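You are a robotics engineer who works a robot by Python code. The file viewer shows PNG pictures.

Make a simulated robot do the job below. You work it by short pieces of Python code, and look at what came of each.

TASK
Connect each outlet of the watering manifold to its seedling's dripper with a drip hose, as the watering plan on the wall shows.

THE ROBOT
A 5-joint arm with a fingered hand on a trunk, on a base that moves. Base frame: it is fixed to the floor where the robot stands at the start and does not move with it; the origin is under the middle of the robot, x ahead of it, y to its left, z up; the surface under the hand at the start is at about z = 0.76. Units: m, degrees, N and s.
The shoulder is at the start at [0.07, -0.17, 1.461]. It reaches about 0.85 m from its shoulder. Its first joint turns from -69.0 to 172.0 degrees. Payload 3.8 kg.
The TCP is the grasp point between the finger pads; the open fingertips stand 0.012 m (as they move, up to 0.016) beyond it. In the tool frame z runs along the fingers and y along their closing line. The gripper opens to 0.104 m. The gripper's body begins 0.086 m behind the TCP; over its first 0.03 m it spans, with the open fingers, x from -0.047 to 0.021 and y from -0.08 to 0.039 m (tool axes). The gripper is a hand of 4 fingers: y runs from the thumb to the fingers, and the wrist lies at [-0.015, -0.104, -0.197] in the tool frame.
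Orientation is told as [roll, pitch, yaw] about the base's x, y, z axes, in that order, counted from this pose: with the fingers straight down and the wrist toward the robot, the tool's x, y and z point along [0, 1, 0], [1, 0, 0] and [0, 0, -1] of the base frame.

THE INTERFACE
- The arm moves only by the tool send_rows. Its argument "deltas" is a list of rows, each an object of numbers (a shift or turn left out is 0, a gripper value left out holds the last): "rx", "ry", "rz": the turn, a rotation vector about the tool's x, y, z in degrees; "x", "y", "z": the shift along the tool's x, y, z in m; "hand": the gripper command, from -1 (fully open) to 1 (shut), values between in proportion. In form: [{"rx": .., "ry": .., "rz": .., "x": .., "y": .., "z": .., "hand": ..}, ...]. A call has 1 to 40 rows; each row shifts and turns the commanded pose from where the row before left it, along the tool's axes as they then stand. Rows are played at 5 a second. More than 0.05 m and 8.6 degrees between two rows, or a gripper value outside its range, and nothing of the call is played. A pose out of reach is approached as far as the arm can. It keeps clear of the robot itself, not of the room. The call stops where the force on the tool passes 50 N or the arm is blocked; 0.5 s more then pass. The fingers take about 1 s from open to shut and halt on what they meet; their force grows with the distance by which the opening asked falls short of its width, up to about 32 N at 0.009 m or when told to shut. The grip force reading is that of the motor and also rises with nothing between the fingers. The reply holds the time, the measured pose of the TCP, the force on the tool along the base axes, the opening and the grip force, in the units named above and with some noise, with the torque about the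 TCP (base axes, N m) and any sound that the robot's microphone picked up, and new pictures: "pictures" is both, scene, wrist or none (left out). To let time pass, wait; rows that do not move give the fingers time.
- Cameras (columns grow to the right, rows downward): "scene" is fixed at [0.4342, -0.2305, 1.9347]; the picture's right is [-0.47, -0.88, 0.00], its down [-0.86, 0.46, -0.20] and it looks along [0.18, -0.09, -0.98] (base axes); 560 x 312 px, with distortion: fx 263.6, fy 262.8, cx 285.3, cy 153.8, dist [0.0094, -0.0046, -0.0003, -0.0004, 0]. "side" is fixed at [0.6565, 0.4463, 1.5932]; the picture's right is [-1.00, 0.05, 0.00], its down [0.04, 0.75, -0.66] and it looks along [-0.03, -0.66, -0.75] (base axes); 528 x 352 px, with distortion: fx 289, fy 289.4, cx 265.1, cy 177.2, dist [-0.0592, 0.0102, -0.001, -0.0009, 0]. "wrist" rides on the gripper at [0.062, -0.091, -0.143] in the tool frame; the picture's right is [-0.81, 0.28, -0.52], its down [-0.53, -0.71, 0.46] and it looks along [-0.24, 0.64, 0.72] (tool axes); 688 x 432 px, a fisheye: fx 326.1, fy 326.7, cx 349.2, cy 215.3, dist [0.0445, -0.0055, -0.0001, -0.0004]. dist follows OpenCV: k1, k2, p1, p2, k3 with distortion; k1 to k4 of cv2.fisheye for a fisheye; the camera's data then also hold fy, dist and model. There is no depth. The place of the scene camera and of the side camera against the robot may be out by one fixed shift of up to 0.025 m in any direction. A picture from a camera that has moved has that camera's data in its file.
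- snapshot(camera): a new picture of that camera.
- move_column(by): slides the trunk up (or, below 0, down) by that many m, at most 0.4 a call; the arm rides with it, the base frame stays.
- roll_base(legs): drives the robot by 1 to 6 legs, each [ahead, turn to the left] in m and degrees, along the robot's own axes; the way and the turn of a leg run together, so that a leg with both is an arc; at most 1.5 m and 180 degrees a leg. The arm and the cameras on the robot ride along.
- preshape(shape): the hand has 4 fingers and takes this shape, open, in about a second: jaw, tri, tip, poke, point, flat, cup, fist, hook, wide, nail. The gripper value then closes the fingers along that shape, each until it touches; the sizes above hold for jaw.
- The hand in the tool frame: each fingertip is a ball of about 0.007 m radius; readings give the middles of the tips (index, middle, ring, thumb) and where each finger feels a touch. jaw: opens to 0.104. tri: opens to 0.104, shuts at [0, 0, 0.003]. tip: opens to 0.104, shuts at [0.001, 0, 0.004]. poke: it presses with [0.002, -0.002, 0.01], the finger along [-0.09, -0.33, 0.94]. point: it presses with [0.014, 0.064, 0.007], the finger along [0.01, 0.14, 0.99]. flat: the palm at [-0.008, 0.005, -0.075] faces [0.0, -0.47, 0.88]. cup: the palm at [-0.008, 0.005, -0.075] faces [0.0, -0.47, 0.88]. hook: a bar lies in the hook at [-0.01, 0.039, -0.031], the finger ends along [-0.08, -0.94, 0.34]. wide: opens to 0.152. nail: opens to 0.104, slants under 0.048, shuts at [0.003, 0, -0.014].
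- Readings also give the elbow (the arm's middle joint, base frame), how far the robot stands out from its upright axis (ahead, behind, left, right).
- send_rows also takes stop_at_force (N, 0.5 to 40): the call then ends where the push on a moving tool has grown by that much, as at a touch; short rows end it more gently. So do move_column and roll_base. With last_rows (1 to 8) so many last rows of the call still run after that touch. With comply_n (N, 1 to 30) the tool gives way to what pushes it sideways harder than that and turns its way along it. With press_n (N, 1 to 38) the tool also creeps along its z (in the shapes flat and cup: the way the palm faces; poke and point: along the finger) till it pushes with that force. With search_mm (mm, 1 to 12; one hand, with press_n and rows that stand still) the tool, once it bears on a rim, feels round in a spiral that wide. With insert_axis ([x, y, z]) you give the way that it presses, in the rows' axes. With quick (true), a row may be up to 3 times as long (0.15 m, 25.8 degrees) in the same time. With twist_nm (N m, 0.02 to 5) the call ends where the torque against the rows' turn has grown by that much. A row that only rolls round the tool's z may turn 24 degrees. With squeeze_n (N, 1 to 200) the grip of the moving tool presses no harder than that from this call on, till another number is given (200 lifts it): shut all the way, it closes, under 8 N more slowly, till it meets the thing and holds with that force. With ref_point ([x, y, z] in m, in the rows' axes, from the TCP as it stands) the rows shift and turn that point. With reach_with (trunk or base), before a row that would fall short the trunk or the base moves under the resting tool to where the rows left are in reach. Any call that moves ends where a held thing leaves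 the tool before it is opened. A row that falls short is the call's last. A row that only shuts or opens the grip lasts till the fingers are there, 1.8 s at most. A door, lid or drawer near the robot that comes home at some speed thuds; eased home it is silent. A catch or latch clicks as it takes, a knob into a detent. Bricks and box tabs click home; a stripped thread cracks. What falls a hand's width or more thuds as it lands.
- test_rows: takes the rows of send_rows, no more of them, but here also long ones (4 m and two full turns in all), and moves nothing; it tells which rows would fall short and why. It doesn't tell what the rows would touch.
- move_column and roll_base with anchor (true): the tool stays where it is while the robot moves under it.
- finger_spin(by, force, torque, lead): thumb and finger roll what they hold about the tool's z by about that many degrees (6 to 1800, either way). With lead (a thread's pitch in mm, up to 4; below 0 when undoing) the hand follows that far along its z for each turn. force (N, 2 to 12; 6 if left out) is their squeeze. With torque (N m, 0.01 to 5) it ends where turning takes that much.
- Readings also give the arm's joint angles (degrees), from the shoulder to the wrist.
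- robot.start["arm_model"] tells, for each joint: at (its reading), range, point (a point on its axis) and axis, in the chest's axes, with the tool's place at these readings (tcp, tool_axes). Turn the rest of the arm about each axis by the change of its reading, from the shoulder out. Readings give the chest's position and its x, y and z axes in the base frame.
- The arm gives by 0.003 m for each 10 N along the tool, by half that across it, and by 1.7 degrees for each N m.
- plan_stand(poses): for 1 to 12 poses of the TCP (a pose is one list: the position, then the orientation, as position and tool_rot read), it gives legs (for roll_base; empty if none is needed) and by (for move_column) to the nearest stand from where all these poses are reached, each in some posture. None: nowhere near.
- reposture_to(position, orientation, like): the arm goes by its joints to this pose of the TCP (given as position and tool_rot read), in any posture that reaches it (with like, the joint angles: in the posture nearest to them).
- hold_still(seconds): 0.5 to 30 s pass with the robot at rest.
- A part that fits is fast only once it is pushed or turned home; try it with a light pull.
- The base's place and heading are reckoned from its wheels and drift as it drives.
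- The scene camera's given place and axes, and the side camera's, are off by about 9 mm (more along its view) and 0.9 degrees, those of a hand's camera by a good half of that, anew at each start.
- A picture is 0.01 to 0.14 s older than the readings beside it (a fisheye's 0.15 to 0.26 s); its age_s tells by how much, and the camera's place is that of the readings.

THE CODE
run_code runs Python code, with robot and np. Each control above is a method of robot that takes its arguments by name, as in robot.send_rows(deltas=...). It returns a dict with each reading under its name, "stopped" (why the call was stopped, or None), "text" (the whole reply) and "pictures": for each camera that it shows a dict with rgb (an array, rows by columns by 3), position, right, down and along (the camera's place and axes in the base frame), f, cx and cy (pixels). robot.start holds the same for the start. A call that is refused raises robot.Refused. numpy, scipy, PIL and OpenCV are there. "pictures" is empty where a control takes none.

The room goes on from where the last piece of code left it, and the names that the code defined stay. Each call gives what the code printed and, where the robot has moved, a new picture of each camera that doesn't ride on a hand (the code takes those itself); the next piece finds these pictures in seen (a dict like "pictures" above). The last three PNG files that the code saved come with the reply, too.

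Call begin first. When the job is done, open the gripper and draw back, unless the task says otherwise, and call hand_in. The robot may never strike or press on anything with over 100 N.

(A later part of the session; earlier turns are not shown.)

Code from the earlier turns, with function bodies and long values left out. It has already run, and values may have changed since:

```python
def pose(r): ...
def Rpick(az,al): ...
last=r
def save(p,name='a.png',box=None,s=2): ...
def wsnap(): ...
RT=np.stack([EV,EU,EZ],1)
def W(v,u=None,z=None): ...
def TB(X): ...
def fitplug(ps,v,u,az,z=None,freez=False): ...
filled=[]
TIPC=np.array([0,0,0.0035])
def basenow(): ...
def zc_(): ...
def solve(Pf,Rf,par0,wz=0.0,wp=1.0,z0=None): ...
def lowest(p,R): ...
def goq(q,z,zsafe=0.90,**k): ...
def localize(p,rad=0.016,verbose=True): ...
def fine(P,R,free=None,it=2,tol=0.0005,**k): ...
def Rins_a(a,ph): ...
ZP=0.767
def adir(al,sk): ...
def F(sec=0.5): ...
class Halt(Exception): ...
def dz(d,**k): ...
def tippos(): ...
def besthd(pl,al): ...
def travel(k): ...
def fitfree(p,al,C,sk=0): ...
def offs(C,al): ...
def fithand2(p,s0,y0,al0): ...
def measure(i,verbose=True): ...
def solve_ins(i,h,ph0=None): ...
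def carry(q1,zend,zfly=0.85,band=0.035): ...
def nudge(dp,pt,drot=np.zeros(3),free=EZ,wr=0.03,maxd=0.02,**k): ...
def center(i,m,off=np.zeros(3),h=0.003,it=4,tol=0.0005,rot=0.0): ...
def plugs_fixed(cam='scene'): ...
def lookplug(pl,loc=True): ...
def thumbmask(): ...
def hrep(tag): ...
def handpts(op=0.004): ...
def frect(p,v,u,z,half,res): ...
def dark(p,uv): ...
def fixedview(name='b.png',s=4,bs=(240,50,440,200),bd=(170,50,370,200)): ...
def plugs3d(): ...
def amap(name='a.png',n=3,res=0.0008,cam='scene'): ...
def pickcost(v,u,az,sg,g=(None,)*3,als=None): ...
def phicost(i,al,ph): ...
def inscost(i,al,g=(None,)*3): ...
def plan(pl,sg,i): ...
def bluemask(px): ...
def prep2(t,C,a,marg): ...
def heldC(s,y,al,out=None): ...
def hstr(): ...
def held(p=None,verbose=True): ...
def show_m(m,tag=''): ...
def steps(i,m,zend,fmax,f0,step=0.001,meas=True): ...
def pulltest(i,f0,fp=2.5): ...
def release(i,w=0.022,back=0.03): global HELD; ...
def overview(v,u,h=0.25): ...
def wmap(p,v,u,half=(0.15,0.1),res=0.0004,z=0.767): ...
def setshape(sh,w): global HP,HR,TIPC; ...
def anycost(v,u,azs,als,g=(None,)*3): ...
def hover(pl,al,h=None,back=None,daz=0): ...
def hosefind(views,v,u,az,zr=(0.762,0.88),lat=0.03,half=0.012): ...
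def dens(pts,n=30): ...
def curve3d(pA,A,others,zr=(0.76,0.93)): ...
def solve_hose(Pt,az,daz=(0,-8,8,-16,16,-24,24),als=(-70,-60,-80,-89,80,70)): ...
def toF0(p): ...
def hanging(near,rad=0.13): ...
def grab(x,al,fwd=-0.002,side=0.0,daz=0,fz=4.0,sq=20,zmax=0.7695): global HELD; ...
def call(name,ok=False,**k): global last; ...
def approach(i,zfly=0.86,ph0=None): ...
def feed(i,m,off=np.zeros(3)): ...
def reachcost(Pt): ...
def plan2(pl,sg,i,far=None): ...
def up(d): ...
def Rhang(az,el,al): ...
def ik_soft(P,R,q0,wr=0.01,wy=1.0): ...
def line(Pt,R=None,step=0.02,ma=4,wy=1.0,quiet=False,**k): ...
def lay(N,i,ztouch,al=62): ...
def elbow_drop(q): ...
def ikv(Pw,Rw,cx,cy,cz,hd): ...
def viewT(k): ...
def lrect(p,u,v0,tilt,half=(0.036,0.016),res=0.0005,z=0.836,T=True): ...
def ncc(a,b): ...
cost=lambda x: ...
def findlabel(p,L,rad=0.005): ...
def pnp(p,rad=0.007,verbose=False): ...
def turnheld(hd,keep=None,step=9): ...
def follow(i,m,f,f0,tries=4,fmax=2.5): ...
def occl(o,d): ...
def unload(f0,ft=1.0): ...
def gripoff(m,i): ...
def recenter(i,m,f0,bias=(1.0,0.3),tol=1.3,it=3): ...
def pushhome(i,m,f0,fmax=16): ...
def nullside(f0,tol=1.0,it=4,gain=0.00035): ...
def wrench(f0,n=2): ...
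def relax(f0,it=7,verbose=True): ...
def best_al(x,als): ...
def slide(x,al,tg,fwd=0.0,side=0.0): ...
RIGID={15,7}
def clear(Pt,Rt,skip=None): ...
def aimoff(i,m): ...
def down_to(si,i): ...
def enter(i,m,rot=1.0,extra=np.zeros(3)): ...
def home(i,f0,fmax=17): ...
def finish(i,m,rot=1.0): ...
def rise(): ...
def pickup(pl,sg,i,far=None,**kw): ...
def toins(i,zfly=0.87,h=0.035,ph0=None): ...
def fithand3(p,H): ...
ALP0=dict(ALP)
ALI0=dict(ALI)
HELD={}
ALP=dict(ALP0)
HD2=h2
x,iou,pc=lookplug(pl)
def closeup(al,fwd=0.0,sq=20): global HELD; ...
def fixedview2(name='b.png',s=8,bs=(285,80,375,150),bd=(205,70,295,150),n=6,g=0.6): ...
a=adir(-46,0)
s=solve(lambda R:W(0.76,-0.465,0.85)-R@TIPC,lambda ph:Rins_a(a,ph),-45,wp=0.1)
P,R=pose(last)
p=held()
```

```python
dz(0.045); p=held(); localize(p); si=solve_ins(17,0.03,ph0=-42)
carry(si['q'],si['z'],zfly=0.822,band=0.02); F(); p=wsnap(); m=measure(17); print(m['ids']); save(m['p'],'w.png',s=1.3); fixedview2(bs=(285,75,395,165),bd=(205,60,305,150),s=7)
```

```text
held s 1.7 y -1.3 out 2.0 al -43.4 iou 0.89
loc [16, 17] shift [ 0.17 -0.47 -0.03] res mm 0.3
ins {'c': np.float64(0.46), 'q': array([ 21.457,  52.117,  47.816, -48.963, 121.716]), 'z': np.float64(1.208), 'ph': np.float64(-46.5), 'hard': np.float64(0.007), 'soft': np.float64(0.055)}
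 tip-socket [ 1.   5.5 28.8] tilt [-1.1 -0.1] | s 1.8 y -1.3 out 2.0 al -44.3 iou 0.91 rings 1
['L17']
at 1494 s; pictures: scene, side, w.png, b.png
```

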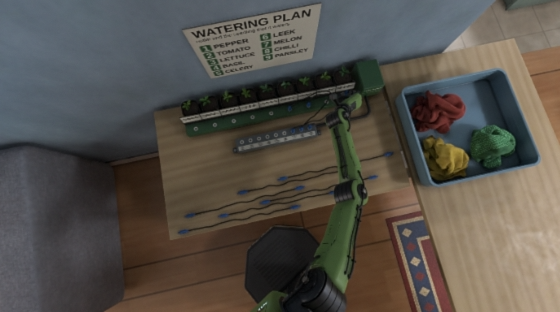

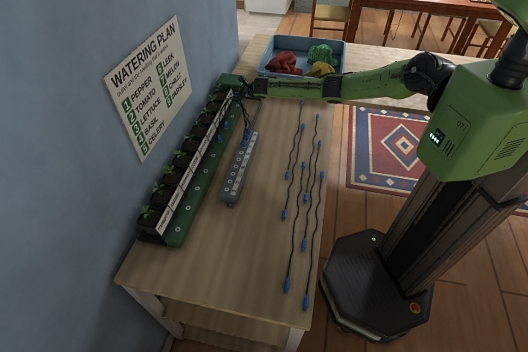

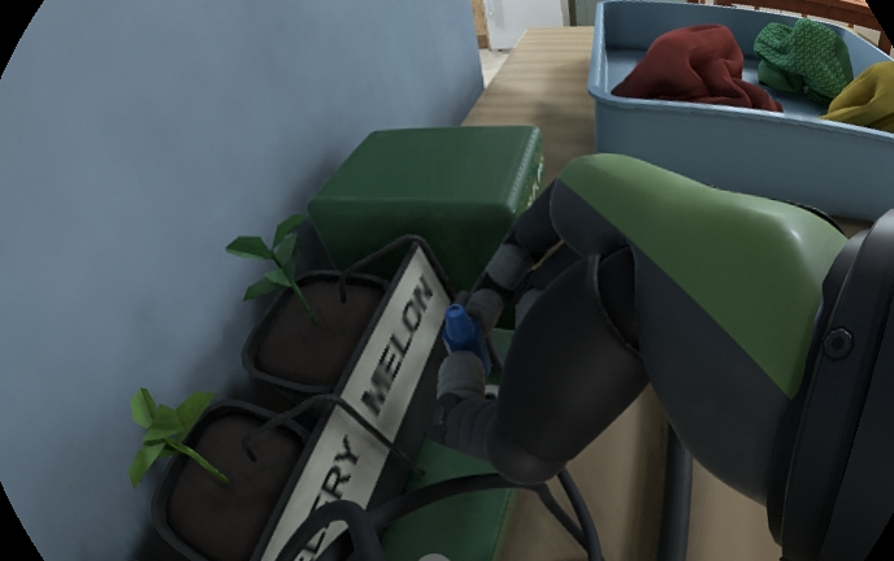

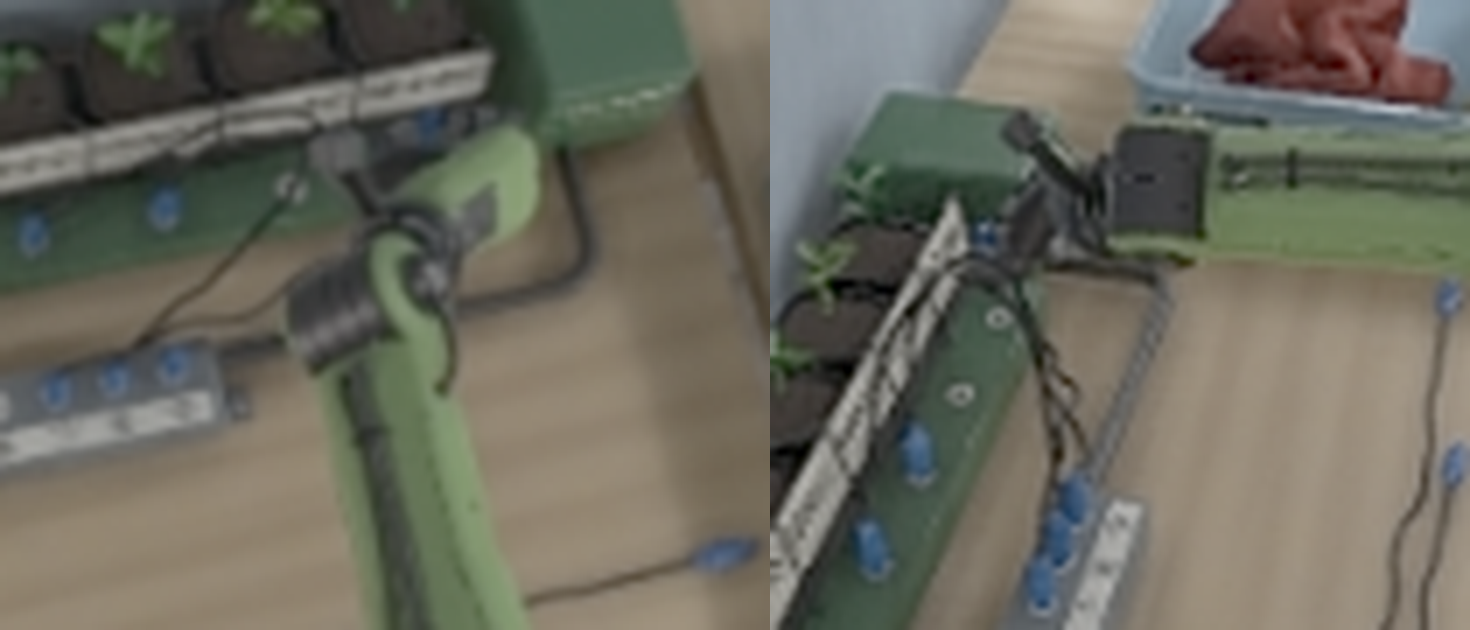

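```python
finish(17,m)
```

```text
centered tip-socket [ 1.2  3.4 11.8] tilt [0.3 0.2] | s 2.5 y -1.3 out 2.1 al -45.2 iou 0.92 rings 0
centered tip-socket [ 0.5 -1.1  1.2] tilt [0.1 0.1] | s 2.7 y -1.3 out 2.1 al -45.5 iou 0.92 rings 0
 0.2:(-0.4,-0.5,0.2) -0.8:(-0.1,0.0,-0.2) -1.8:(-0.6,-0.8,-0.3) -2.8:(-0.4,-0.6,-0.6) -3.8:(-0.6,-0.4,0.6) -4.8:(-0.5,-0.0,1.6) -5.8:(-0.7,0.4,2.6)
 tip-socket [ 1.  -0.6 -3.3] tilt [-2.6 -0.1] | s 3.2 y -1.3 out 2.6 al -48.2 iou 0.93 rings 0
SOUND heard: snap
push 3.1 3.3 4.6 6.6 6.9 6.2 8.7 9.9 F [-0.5 -0.1  9. ] grip [-0.3  0.3 11.1] ytilt 0.1 tip-socket [  0.1   0.2 -12.9] tilt [ 0.9 -0. ] | s 1.3 y -1.6 out 2.1 al -45.0 iou 0.93 rings 0
pull 4.3 -1.2 -3.6 tip-socket [  2.1   0.1 -13.5] tilt [1.1 0. ] | s 3.1 y -1.4 out 2.4 al -44.5 iou 0.93 rings 0
DONE socket 17 filled [15, 8, 7, 14, 6, 17]
at 1546 s; pictures: scene, side, w.png
```

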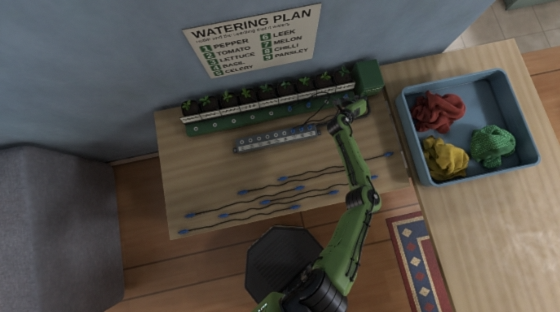

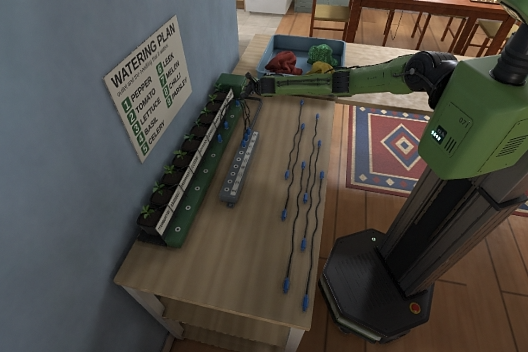

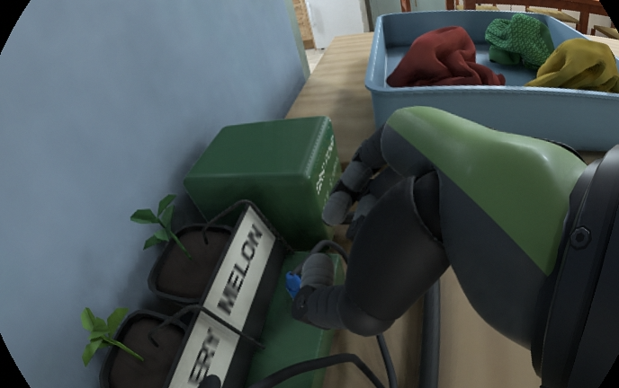

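```python
rise()
f_=list(filled); R_=set(RIGID)
def tab(i,al,extra):
    global filled,RIGID
    filled=f_+extra
    try:
        o=[(int(ph),round(phicost(i,al,ph)[3]*1e3)) for ph in range(-60,61,10)]
        try: c=inscost(i,al).min().round(2)
        except Halt: c=None
        print(i,al,c,o)
    finally: filled=list(f_)
for al in (-30,-35,-41,-46): tab(13,al,[5,12,4,16,3,10,2])
for al in (35,45,55,68): tab(13,al,[5,12,4,16,3,10,2])
for al in (-35,-44): tab(16,al,[5,12,4])
for al in (45,55,68): tab(16,al,[5,12,4])
for al in (-35,-44): tab(12,al,[5])
for al in (-35,-44): tab(13,al,[])
for al in (-35,-44): tab(11,al,[5,12,4,16,3,10,2,13,1,9,0])
im=amap()
```

```text
13 -30 0.17 [(-60, 11), (-50, 11), (-40, 11), (-30, 8), (-20, 0), (-10, -5), (0, -10), (10, -13), (20, -16), (30, -18), (40, -19), (50, -19), (60, -17)]
13 -35 0.13 [(-60, 11), (-50, 11), (-40, 11), (-30, 10), (-20, 5), (-10, -2), (0, -8), (10, -10), (20, -14), (30, -17), (40, -19), (50, -19), (60, -18)]
13 -41 0.1 [(-60, 10), (-50, 11), (-40, 11), (-30, 10), (-20, 8), (-10, 2), (0, -5), (10, -10), (20, -12), (30, -16), (40, -19), (50, -20), (60, -20)]
13 -46 0.23 [(-60, 5), (-50, 5), (-40, 4), (-30, 6), (-20, 5), (-10, 4), (0, -3), (10, -8), (20, -12), (30, -15), (40, -18), (50, -20), (60, -20)]
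13 35 0.19 [(-60, -22), (-50, -22), (-40, -20), (-30, -17), (-20, -14), (-10, -10), (0, -3), (10, 3), (20, 5), (30, 7), (40, 10), (50, 11), (60, 11)]
13 45 0.06 [(-60, -23), (-50, -21), (-40, -19), (-30, -17), (-20, -12), (-10, -5), (0, 2), (10, 7), (20, 11), (30, 11), (40, 11), (50, 11), (60, 11)]
13 55 0.04 [(-60, -23), (-50, -21), (-40, -20), (-30, -15), (-20, -8), (-10, 0), (0, 4), (10, 9), (20, 11), (30, 11), (40, 11), (50, 10), (60, 0)]
13 68 1.53 [(-60, -26), (-50, -23), (-40, -18), (-30, -12), (-20, -5), (-10, 1), (0, 1), (10, 3), (20, 0), (30, -1), (40, -1), (50, -3), (60, -13)]
16 -35 0.13 [(-60, 11), (-50, 11), (-40, 11), (-30, 10), (-20, 4), (-10, -3), (0, -8), (10, -10), (20, -14), (30, -18), (40, -19), (50, -19), (60, -18)]
16 -44 0.15 [(-60, 11), (-50, 11), (-40, 11), (-30, 9), (-20, 6), (-10, 4), (0, -4), (10, -9), (20, -11), (30, -15), (40, -18), (50, -20), (60, -20)]
16 45 0.06 [(-60, -23), (-50, -21), (-40, -19), (-30, -17), (-20, -12), (-10, -5), (0, 2), (10, 7), (20, 11), (30, 11), (40, 11), (50, 11), (60, 11)]
16 55 0.05 [(-60, -23), (-50, -21), (-40, -20), (-30, -15), (-20, -8), (-10, -1), (0, 4), (10, 9), (20, 11), (30, 11), (40, 11), (50, 11), (60, 11)]
16 68 0.05 [(-60, -26), (-50, -24), (-40, -19), (-30, -12), (-20, -5), (-10, 1), (0, 5), (10, 10), (20, 10), (30, 10), (40, 10), (50, 10), (60, 7)]
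12 -35 0.13 [(-60, 11), (-50, 11), (-40, 11), (-30, 10), (-20, 5), (-10, -2), (0, -8), (10, -10), (20, -14), (30, -17), (40, -19), (50, -19), (60, -18)]
12 -44 0.14 [(-60, 11), (-50, 11), (-40, 11), (-30, 9), (-20, 6), (-10, 4), (0, -4), (10, -9), (20, -11), (30, -15), (40, -18), (50, -20), (60, -20)]
13 -35 0.13 [(-60, 11), (-50, 11), (-40, 11), (-30, 10), (-20, 5), (-10, -2), (0, -8), (10, -10), (20, -14), (30, -17), (40, -19), (50, -19), (60, -18)]
13 -44 0.15 [(-60, 11), (-50, 11), (-40, 11), (-30, 9), (-20, 6), (-10, 4), (0, -4), (10, -9), (20, -11), (30, -15), (40, -18), (50, -20), (60, -20)]
11 -35 0.13 [(-60, 11), (-50, 11), (-40, 11), (-30, 10), (-20, 5), (-10, -2), (0, -8), (10, -10), (20, -14), (30, -17), (40, -19), (50, -19), (60, -18)]
11 -44 0.14 [(-60, 11), (-50, 8), (-40, 8), (-30, 8), (-20, 6), (-10, 4), (0, -4), (10, -9), (20, -11), (30, -15), (40, -18), (50, -20), (60, -20)]
at 1548 s; pictures: scene, side, a.png
```

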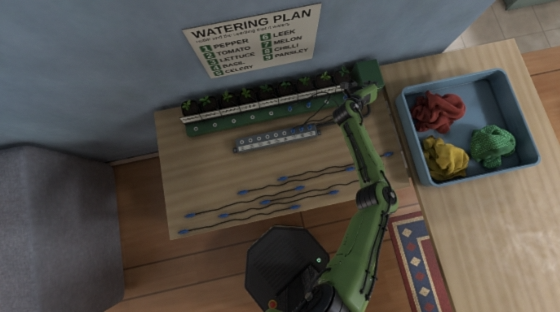

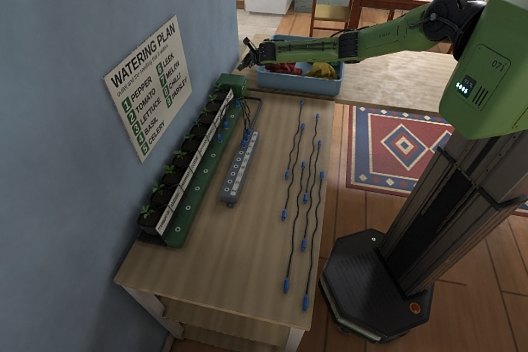

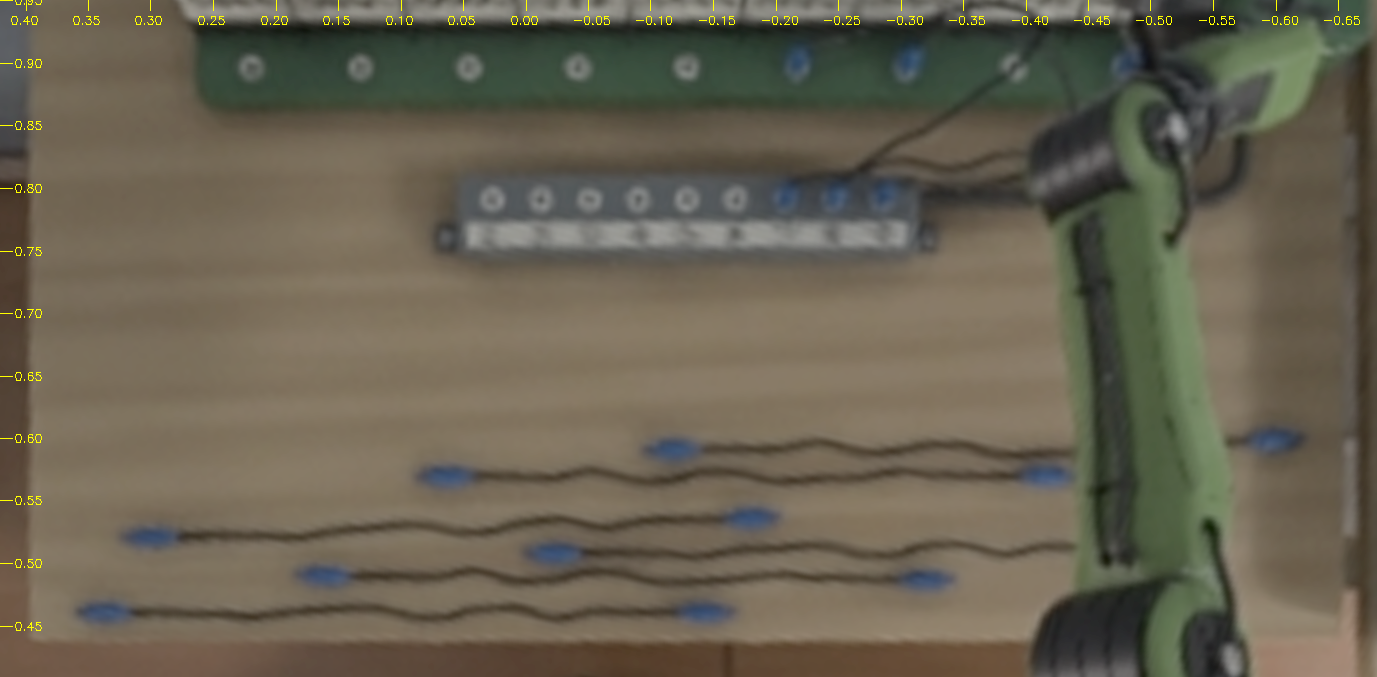

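```python
def approach(pl,sg,i,far=None):
    global x,HD2
    rise(); k,h2=plan2(pl,sg,i,far); travel(k); HD2=h2; al=ALP[sg][0]
    s=hover(pl,al); x,iou,pc=lookplug(pl); save(pc,'w.png',s=0.8); save(wmap(pc,x[0],x[1],half=(0.1,0.07),res=0.0003),'a.png',s=1)
    if iou<0.78: raise Halt('plug fit poor')
ALP=dict(ALP0); ALI=dict(ALI0); setshape('nail',0.024)
approach((0.60,-0.12,90),1,5)
```

```text
clear [(-50, 11), (-40, 11), (-30, 11), (-20, 10), (-10, 10), (0, 10), (10, 8), (20, 3), (30, -3), (40, -10), (50, -14)] min 0.02 0.02 same 0.28 two 0.07
stand -0.10 -0.12 71 cost 0.44 0.73
base [-0.1008 -0.1237 71.1002]
WARN cannot raise enough 1.4978239623529364
plug [ 0.5913 -0.1174 90.7995] iou 0.96 rings 10
at 1566 s; pictures: scene, side, w.png, a.png
```

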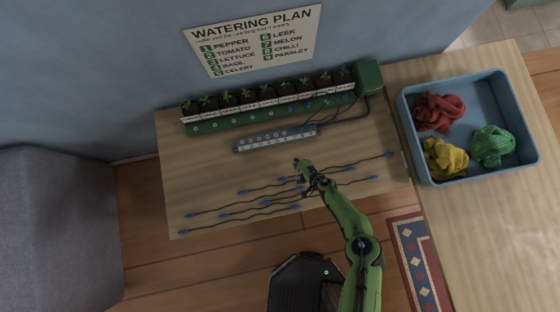

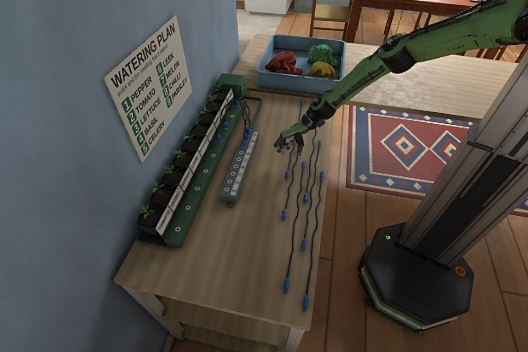

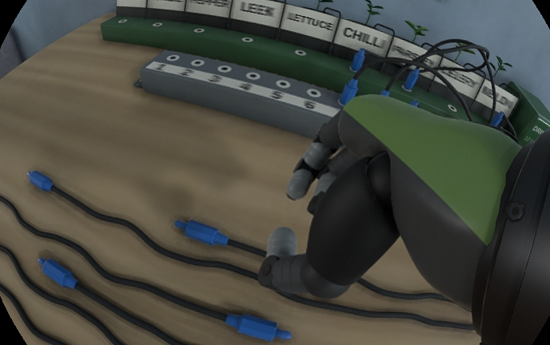

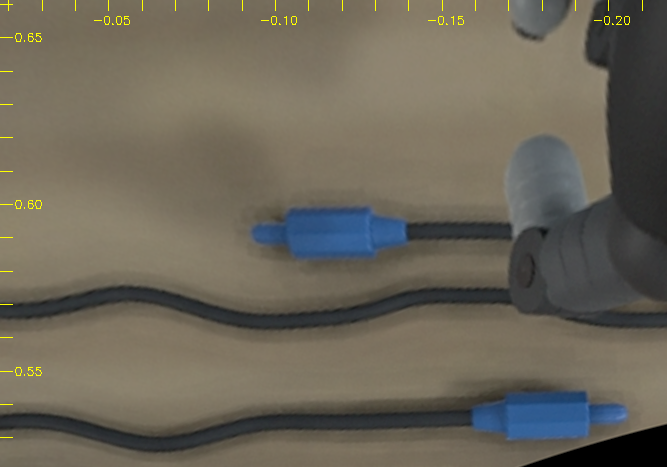

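```python
def sweep(x,al,dv,du=0.0,h=0.0065,daz=0):
    c=W(x[0],x[1],ZP+h); s=solve(lambda R:c-R@TIPC,lambda a_:Rpick(x[2]+daz,a_),al,wz=0.0)
    if not s['c']<6: raise Halt('sweep not reachable')
    goq(s['q'],s['z']+0.03,zsafe=0.785); off=zc_()-s['z']; fine(s['P']+[0,0,off],s['R'],free=s['R'][:,1],it=2,tol=0.001)
    dz(ZP+h+0.004-tippos()[2],stop_at_force=2.5); F(); dz(ZP+h-tippos()[2],stop_at_force=2); print('sweep from',tippos().round(4),F().round(1))
    t=tippos(); line([t[0]+dv,t[1]+du,max(t[2],ZP+h)],step=0.005,stop_at_force=5); F(); dz(0.045)
sweep(x,63,0.04)
pl=(x[0]+0.03,x[1],85)
s=hover(pl,63); x,iou,pc=lookplug(pl); save(wmap(pc,x[0],x[1],half=(0.1,0.07),res=0.0003),'a.png',s=1)
```

```text
sweep from [ 0.5915 -0.1164  0.7716] [-0.   0.   0.3]
at [ 0.631 -0.118  0.776] q [-17.  48.  36.   8. 107.] ang err 6
plug [ 0.6204 -0.1198 76.4994] iou 0.96 rings 15
at 1580 s; pictures: scene, side, a.png
```

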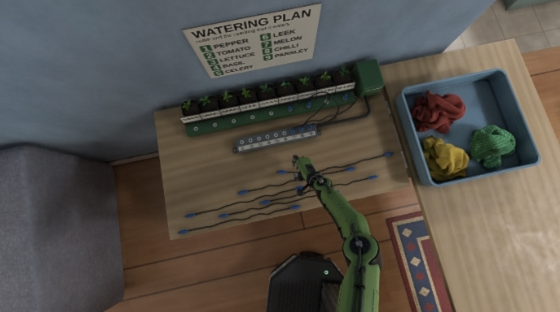

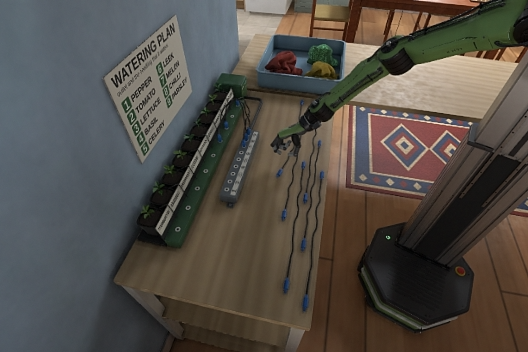

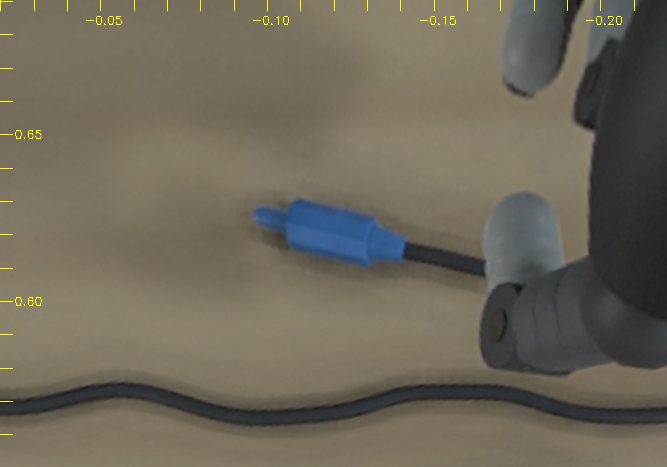

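```python
grab(x,63,sq=28); si=toins(5); m=down_to(si,5); save(m['p'],'w.png',s=1)
```

```text
al 63.0 err (array([-1.4,  0.2, -1.8]), array([-0.3,  0.1, -0.1])) tip z 0.7672 F [ 1.1 -0.3  5.2] touch [[-0.0026, 0.0191, -0.0082], None, None, [-0.0017, -0.0218, -0.0082]]
tips [0.0036, 0.009, -0.0132] [0.0028, -0.0124, -0.0155] touch [[0.0031, 0.0055, -0.0139], None, None, [0.0036, -0.0084, -0.0154]]
held s 3.6 y -2.1 out 1.0 al 59.9 iou 0.93
ins {'c': np.float64(0.273), 'q': array([ -7.249,  70.299,  55.496, -59.203,  23.975]), 'z': np.float64(1.156), 'ph': np.float64(-25.5), 'hard': np.float64(0.013), 'soft': np.float64(0.026)}
held s 3.7 y -2.5 out 1.0 al 66.1 iou 0.92
 tip-socket [-1.8  1.2 34.5] tilt [-0.5  1.1] | s 3.8 y -2.7 out 1.0 al 66.9 iou 0.92 rings 8
at 1627 s; pictures: scene, side, a.png, w.png
```

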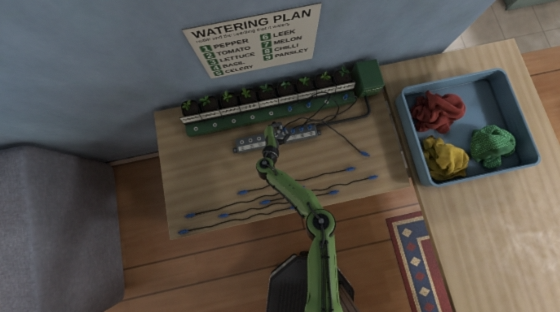

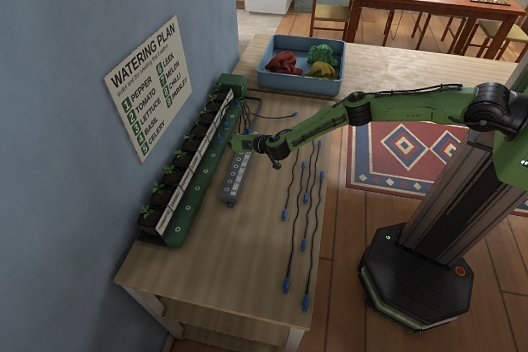

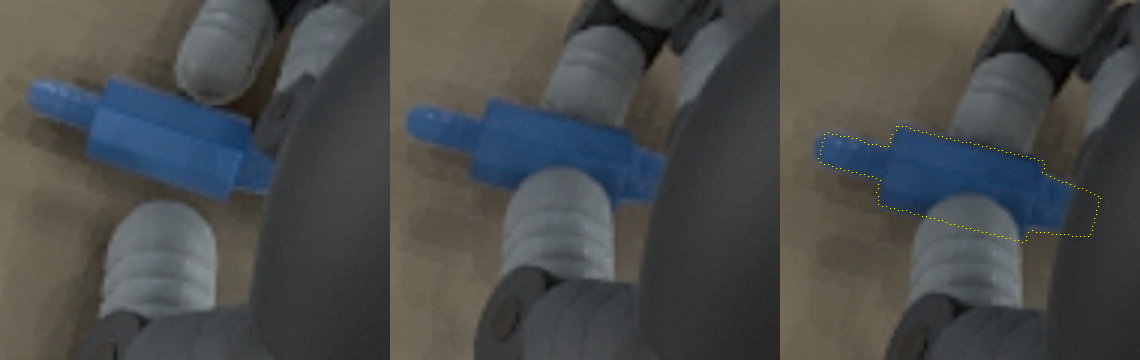

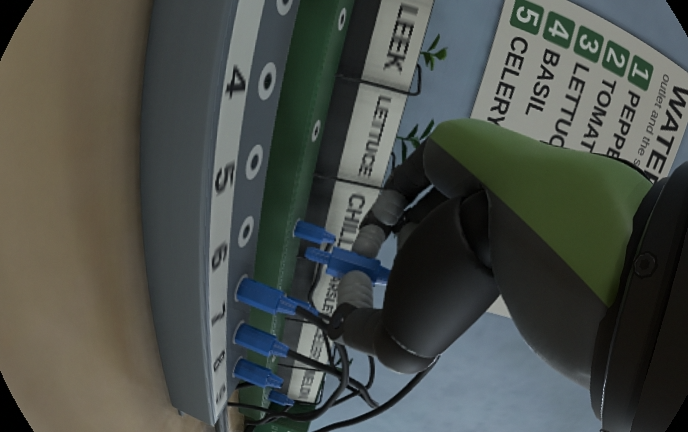

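```python
finish(5,m,rot=0.0)
```

```text
centered tip-socket [ 2.8 -2.2 14.1] tilt [-0. -0.] | s 4.0 y -2.8 out 1.0 al 65.9 iou 0.94 rings 6
centered tip-socket [ 3.3 -1.3  3.3] tilt [-1.  2.] | s 4.0 y -3.1 out 1.0 al 68.2 iou 0.94 rings 5
 2.3:(0.1,-0.1,-0.1) 1.3:(0.4,0.7,0.1) 0.3:(0.2,-0.1,-0.3) -0.7:(-0.2,-0.1,0.0) -1.7:(-0.9,0.1,0.3) -2.7:(-0.5,0.1,0.2) -3.7:(-0.4,-0.3,2.2)
 tip-socket [ 1.3 -1.4 -1.3] tilt [-1.1  1.8] | s 2.2 y -3.5 out 1.0 al 67.9 iou 0.91 rings 4
SOUND heard: snap
push 3.8 4.4 5.0 6.6 9.2 9.9 12.2 11.7 10.8 F [-0.6  1.1 11.3] grip [ 3.3 -1.5 12.3] ytilt 0.1 tip-socket [  2.8  -0.3 -11.6] tilt [-1.2  2.9] | s 2.1 y -2.3 out 1.0 al 69.2 iou 0.94 rings 2
pull 5.8 0.7 -1.6 -2.9 tip-socket [  0.9   0.8 -11.5] tilt [-3.3  6.5] | s 4.1 y -2.1 out 1.0 al 73.7 iou 0.96 rings 2
DONE socket 5 filled [15, 8, 7, 14, 6, 17, 5]
at 1691 s; pictures: scene, side, w.png
```

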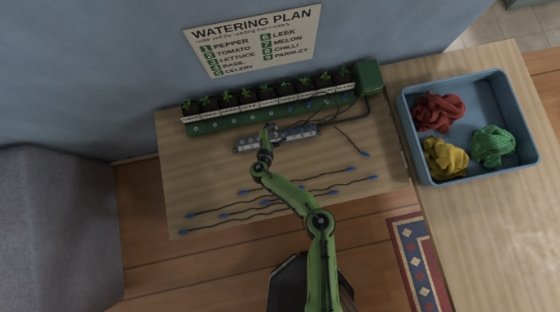

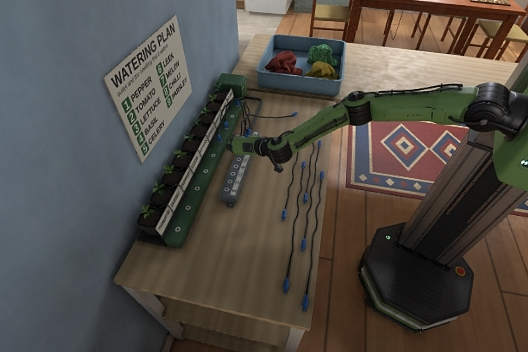

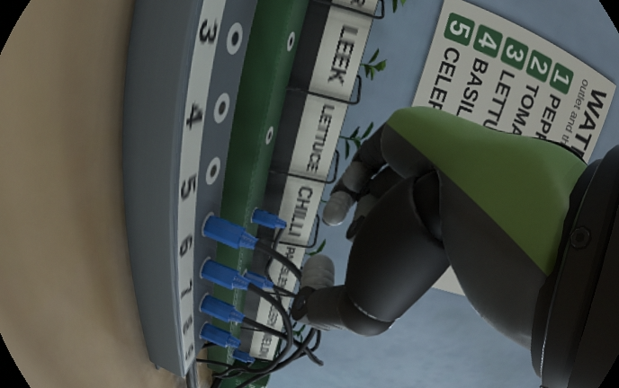

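```python
RIGID.add(5); rise(); print(plugs_fixed().round(3))
p=overview(0.65,-0.48,h=0.22); save(p,'w.png',s=1); save(wmap(p,0.65,-0.47,half=(0.2,0.14),res=0.0005),'a.png',s=1); print(basenow(),tippos())
```

```text
[[ 0.902 -0.308]
 [ 0.621 -0.498]
 [ 0.57  -0.417]
 [ 0.569  0.062]
 [ 0.521  0.299]
 [ 0.514 -0.507]
 [ 0.508 -0.024]
 [ 0.49   0.161]
 [ 0.487 -0.321]
 [ 0.46   0.335]]
[-0.097  -0.1229 70.987 ] [ 0.6599 -0.4682  0.9193]
at 1700 s; pictures: scene, side, w.png, a.png
```

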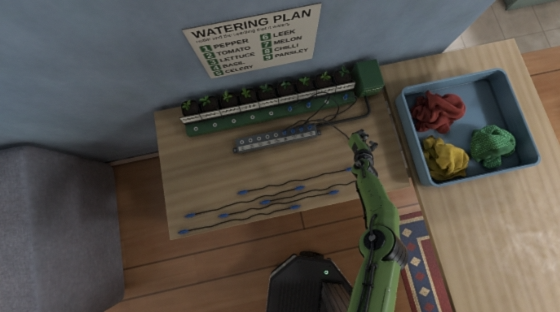

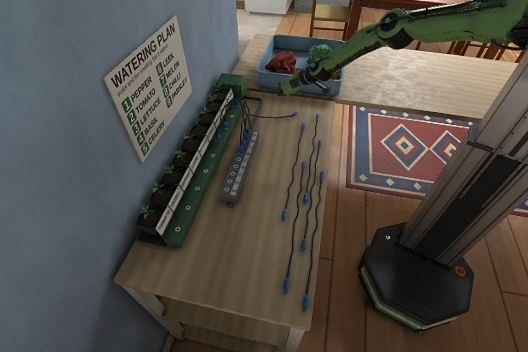

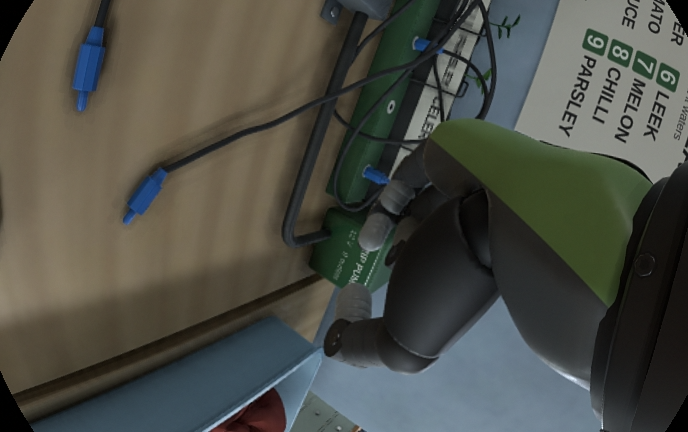

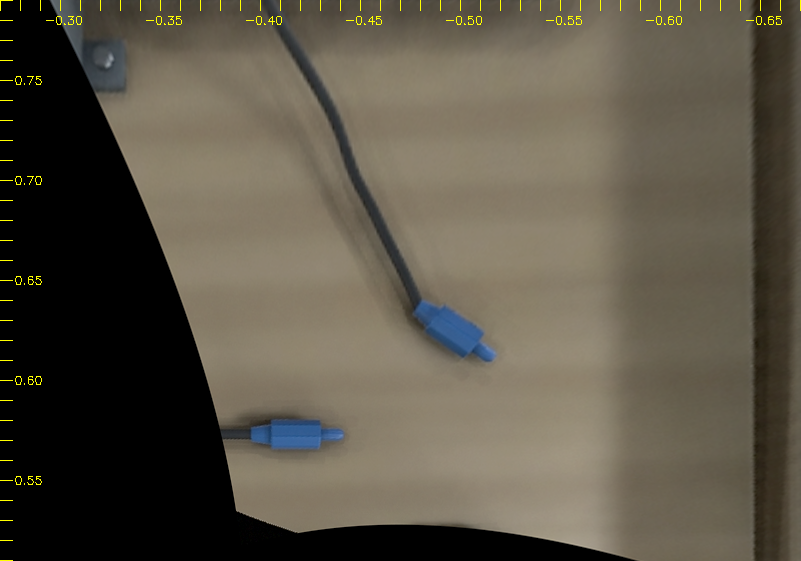

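```python
x,e=fitplug([p],0.625,-0.494,-123); print(x,e)
ALP[-1]=(-44,-42,-47); ALI[-1]=-45
approach(tuple(x[:3]),-1,12); grab(x,-44,fwd=0.0,sq=20)
```

```text
[   0.6245   -0.4964 -124.3806    0.767     0.    ] 0.05442834150301843
clear [(-50, 11), (-40, 11), (-30, 9), (-20, 5), (-10, 4), (0, -3), (10, -8), (20, -12), (30, -15), (40, -18), (50, -20)] min 0.02 0.17 same 0.94 two 0.19
stand 0.02 -0.03 38 cost 0.42 0.59
second heading 59.0
base [ 0.021  -0.0293 37.887 ]
loc: no rings
plug [   0.626    -0.4959 -124.8055] iou 0.90 rings 0
al -44.0 err (array([ 1.4,  0.7, -1.4]), array([-0.2,  0.1, -0.2])) tip z 0.7676 F [-0.6  0.7  5.4] touch [[0.0061, 0.0141, -0.0065], None, None, [0.0078, -0.0142, -0.0075]]
tips [0.0039, 0.0108, -0.0132] [0.0039, -0.0125, -0.0152] touch [[0.0018, 0.0058, -0.0114], None, None, [0.0025, -0.0083, -0.0133]]
held s 3.1 y -1.2 out 1.9 al -42.9 iou 0.91
at 1738 s; pictures: scene, side, w.png, a.png
```

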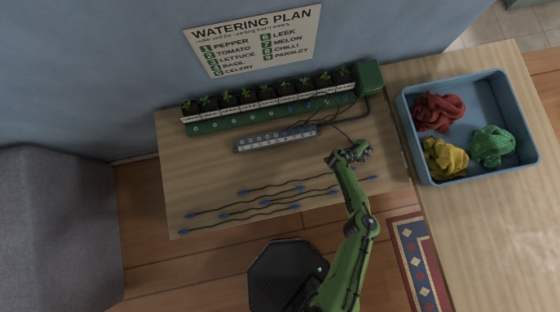

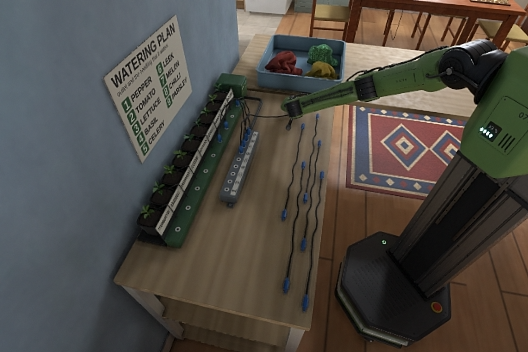

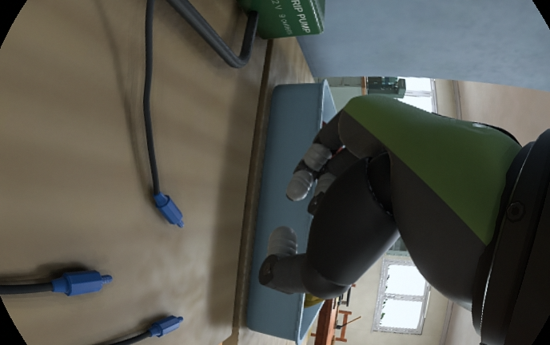

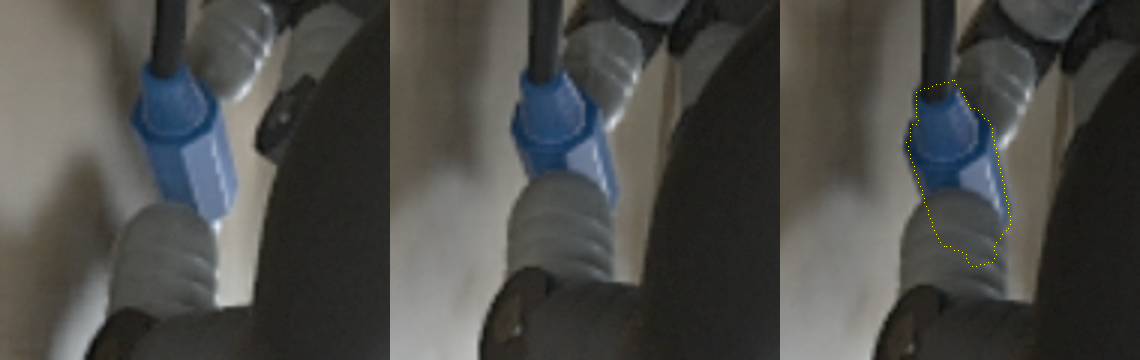

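```python
up(0.955-tippos()[2]); print(zc_(), tippos())
line([0.80,-0.40,0.965],Rhang(-70,25,-44),step=0.015,ma=3,wy=0.2,stop_at_force=5); p=held(); save(p,'w.png',s=0.8); print(lowest(*pose(last)))
```

```text
1.438 [ 0.6259 -0.4965  0.9537]
at [ 0.8   -0.398  0.966] q [ 24.  49.  23. -24.  26.] ang err 29
held s 2.3 y -1.2 out 2.0 al -44.0 iou 0.90
0.9569213291268431
at 1750 s; pictures: scene, side, w.png
```

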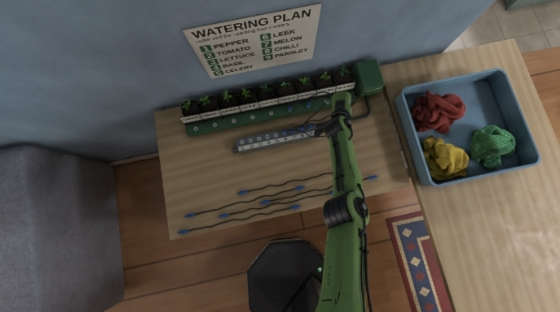

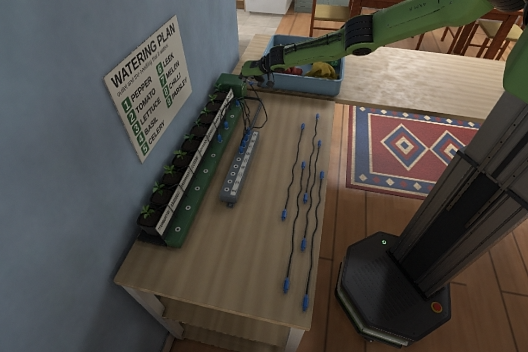

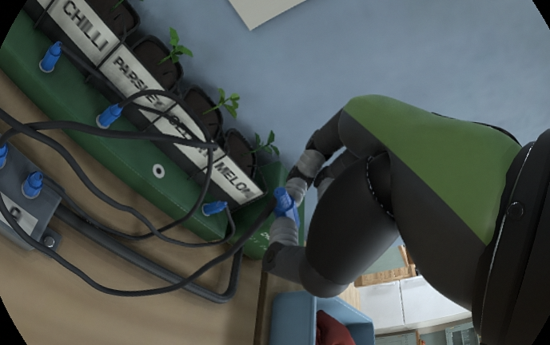

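```python
si=toins(12,zfly=0.93); fixedview2(bs=(230,75,370,175),bd=(170,70,310,190),s=5,n=3)
```

```text
turned; at [ 0.881 -0.093  0.966]
ins {'c': np.float64(0.17), 'q': array([  9.003,  53.214,  55.75 , -50.297, 133.107]), 'z': np.float64(1.248), 'ph': np.float64(-18.0), 'hard': np.float64(0.007), 'soft': np.float64(0.055)}
held s 2.7 y -1.2 out 3.0 al -42.4 iou 0.92
at 1770 s; pictures: scene, side, w.png, b.png
```

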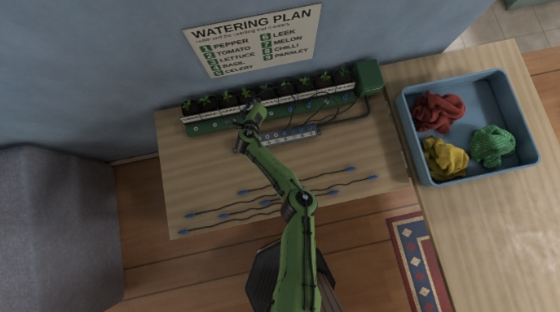

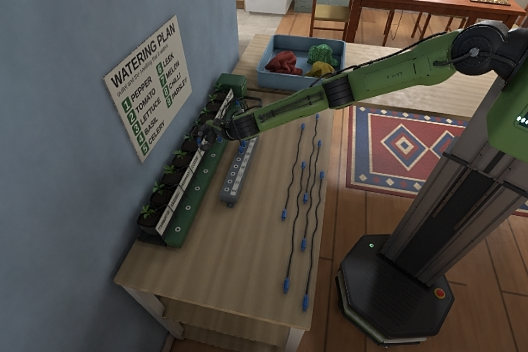

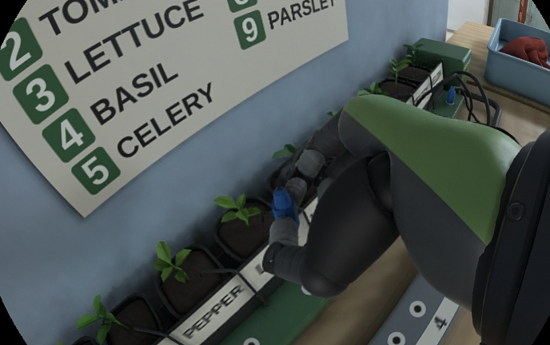

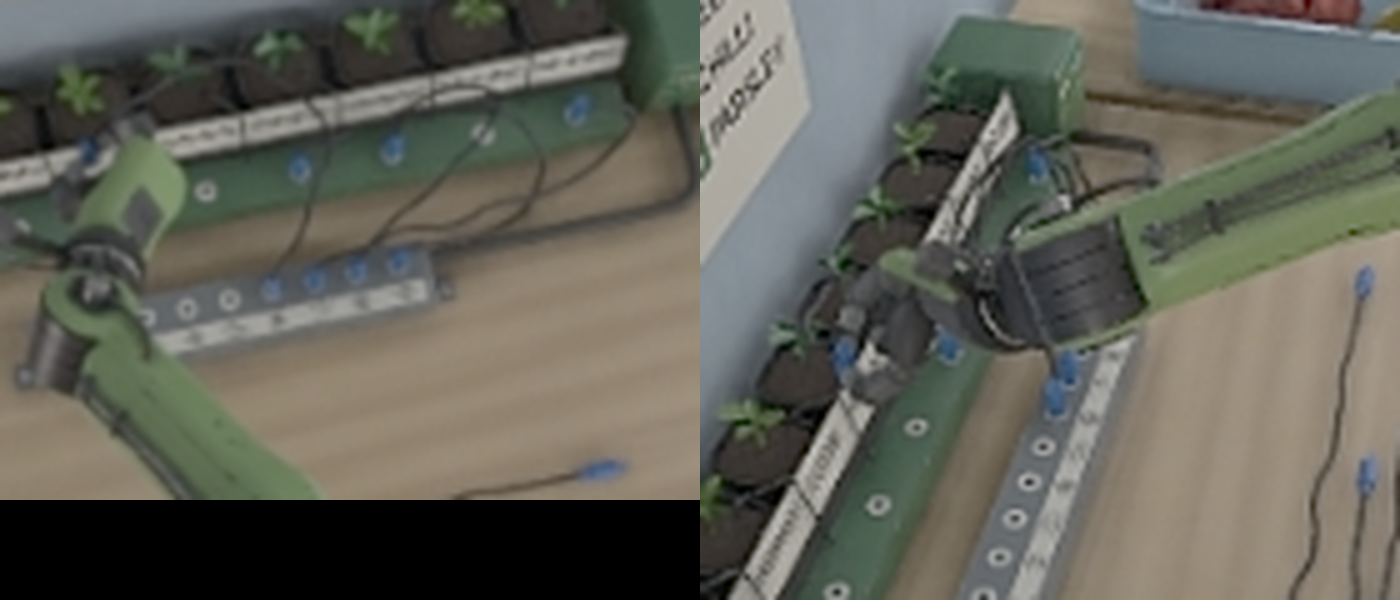

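```python
m=down_to(si,12); save(m['p'],'w.png',s=1.2); fixedview2(bs=(230,75,370,175),bd=(170,70,310,190),s=5,n=3); print(m['ids'])
```

```text
tip-socket [-0.4  1.  33.6] tilt [0.1 0.5] | s 2.7 y -1.2 out 2.2 al -43.9 iou 0.93 rings 6
[2, 11, 16, 'L11', 'L11', 'L12']
at 1776 s; pictures: scene, side, w.png, b.png
```

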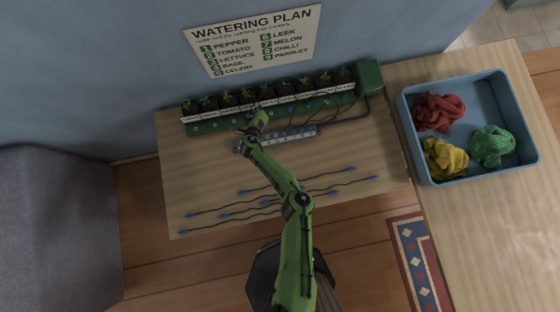

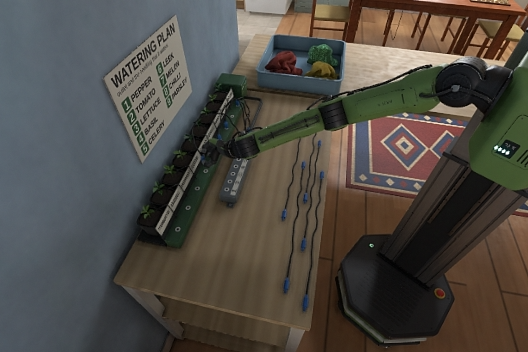

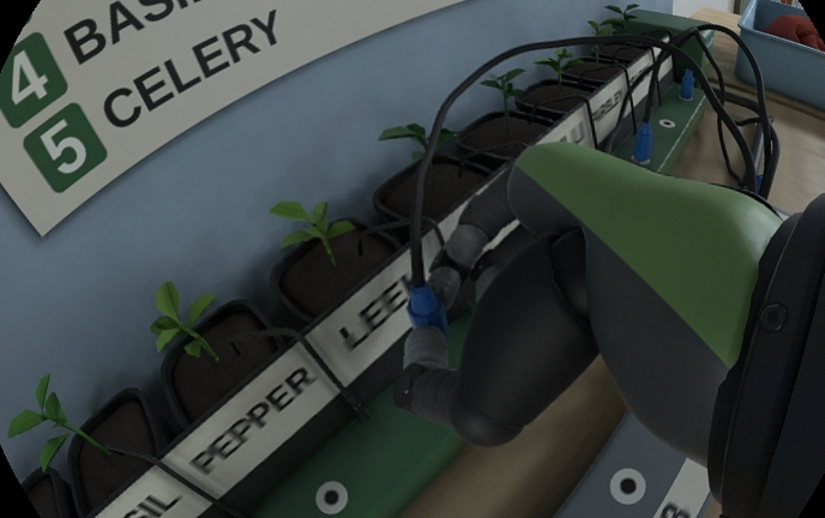

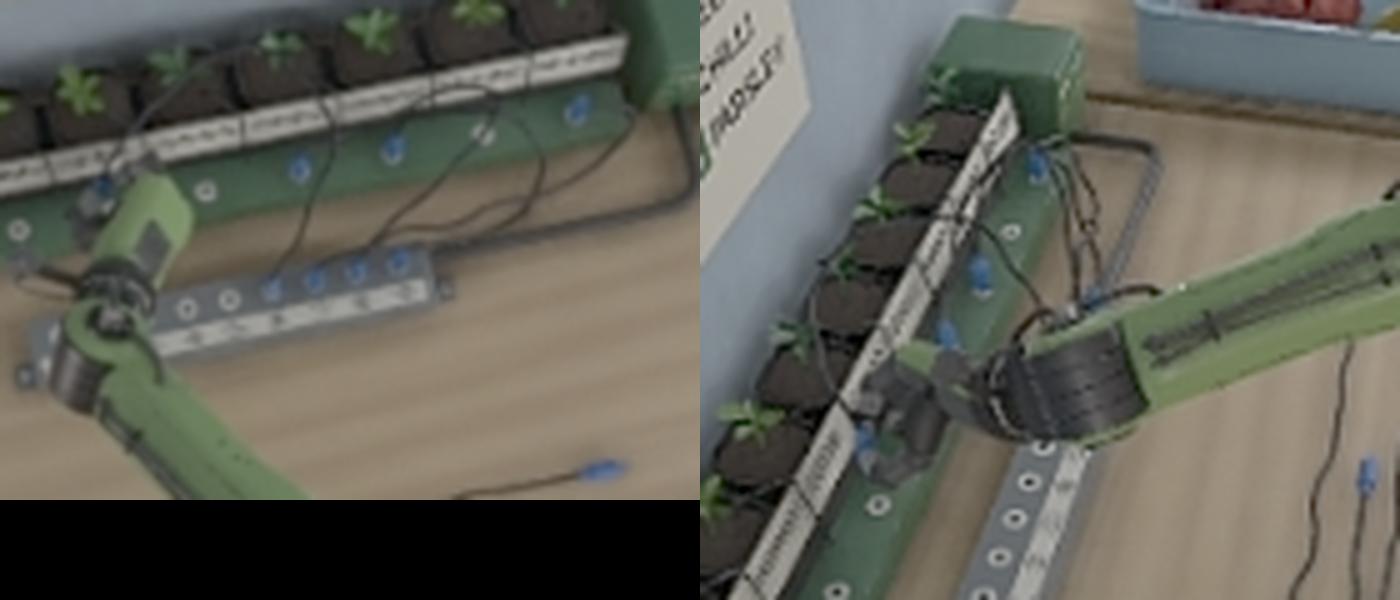

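```python
finish(12,m); rise(); im=amap()
```

```text
centered tip-socket [ 2.1  0.8 13.2] tilt [2.1 1.7] | s 3.8 y -1.2 out 2.9 al -41.5 iou 0.92 rings 6
centered tip-socket [ 0.2 -1.   3.2] tilt [1.2 1.2] | s 3.4 y -1.2 out 2.9 al -42.5 iou 0.93 rings 7
 2.2:(-0.8,-0.1,-0.3) 1.2:(-0.3,-0.1,0.3) 0.2:(-0.2,0.1,0.1) -0.8:(-0.1,0.0,0.3) -1.8:(-0.1,-0.1,0.2) -2.8:(0.2,-0.2,-0.0) -3.8:(0.2,0.1,0.2) -4.8:(0.3,0.0,0.3) -5.8:(0.1,-0.1,1.7)
 tip-socket [ 1.1  0.6 -4.7] tilt [3.  2.2] | s 2.6 y -1.6 out 3.6 al -40.3 iou 0.93 rings 8
SOUND heard: snap
push 2.5 2.7 4.1 4.9 6.9 8.6 10.9 12.1 F [ 1.4  0.3 12.2] grip [ 0.2 -0.4 10.2] ytilt 1.5 tip-socket [  1.8  -0.2 -13.8] tilt [3.7 0.6] | s 3.2 y -1.6 out 2.1 al -40.5 iou 0.93 rings 9
pull 5.8 -0.1 -2.0 -4.4 tip-socket [  1.9  -0.6 -14.3] tilt [3.5 0.6] | s 5.0 y -1.6 out 2.6 al -40.3 iou 0.94 rings 9
DONE socket 12 filled [15, 8, 7, 14, 6, 17, 5, 12]
at 1831 s; pictures: scene, side, w.png, a.png
```

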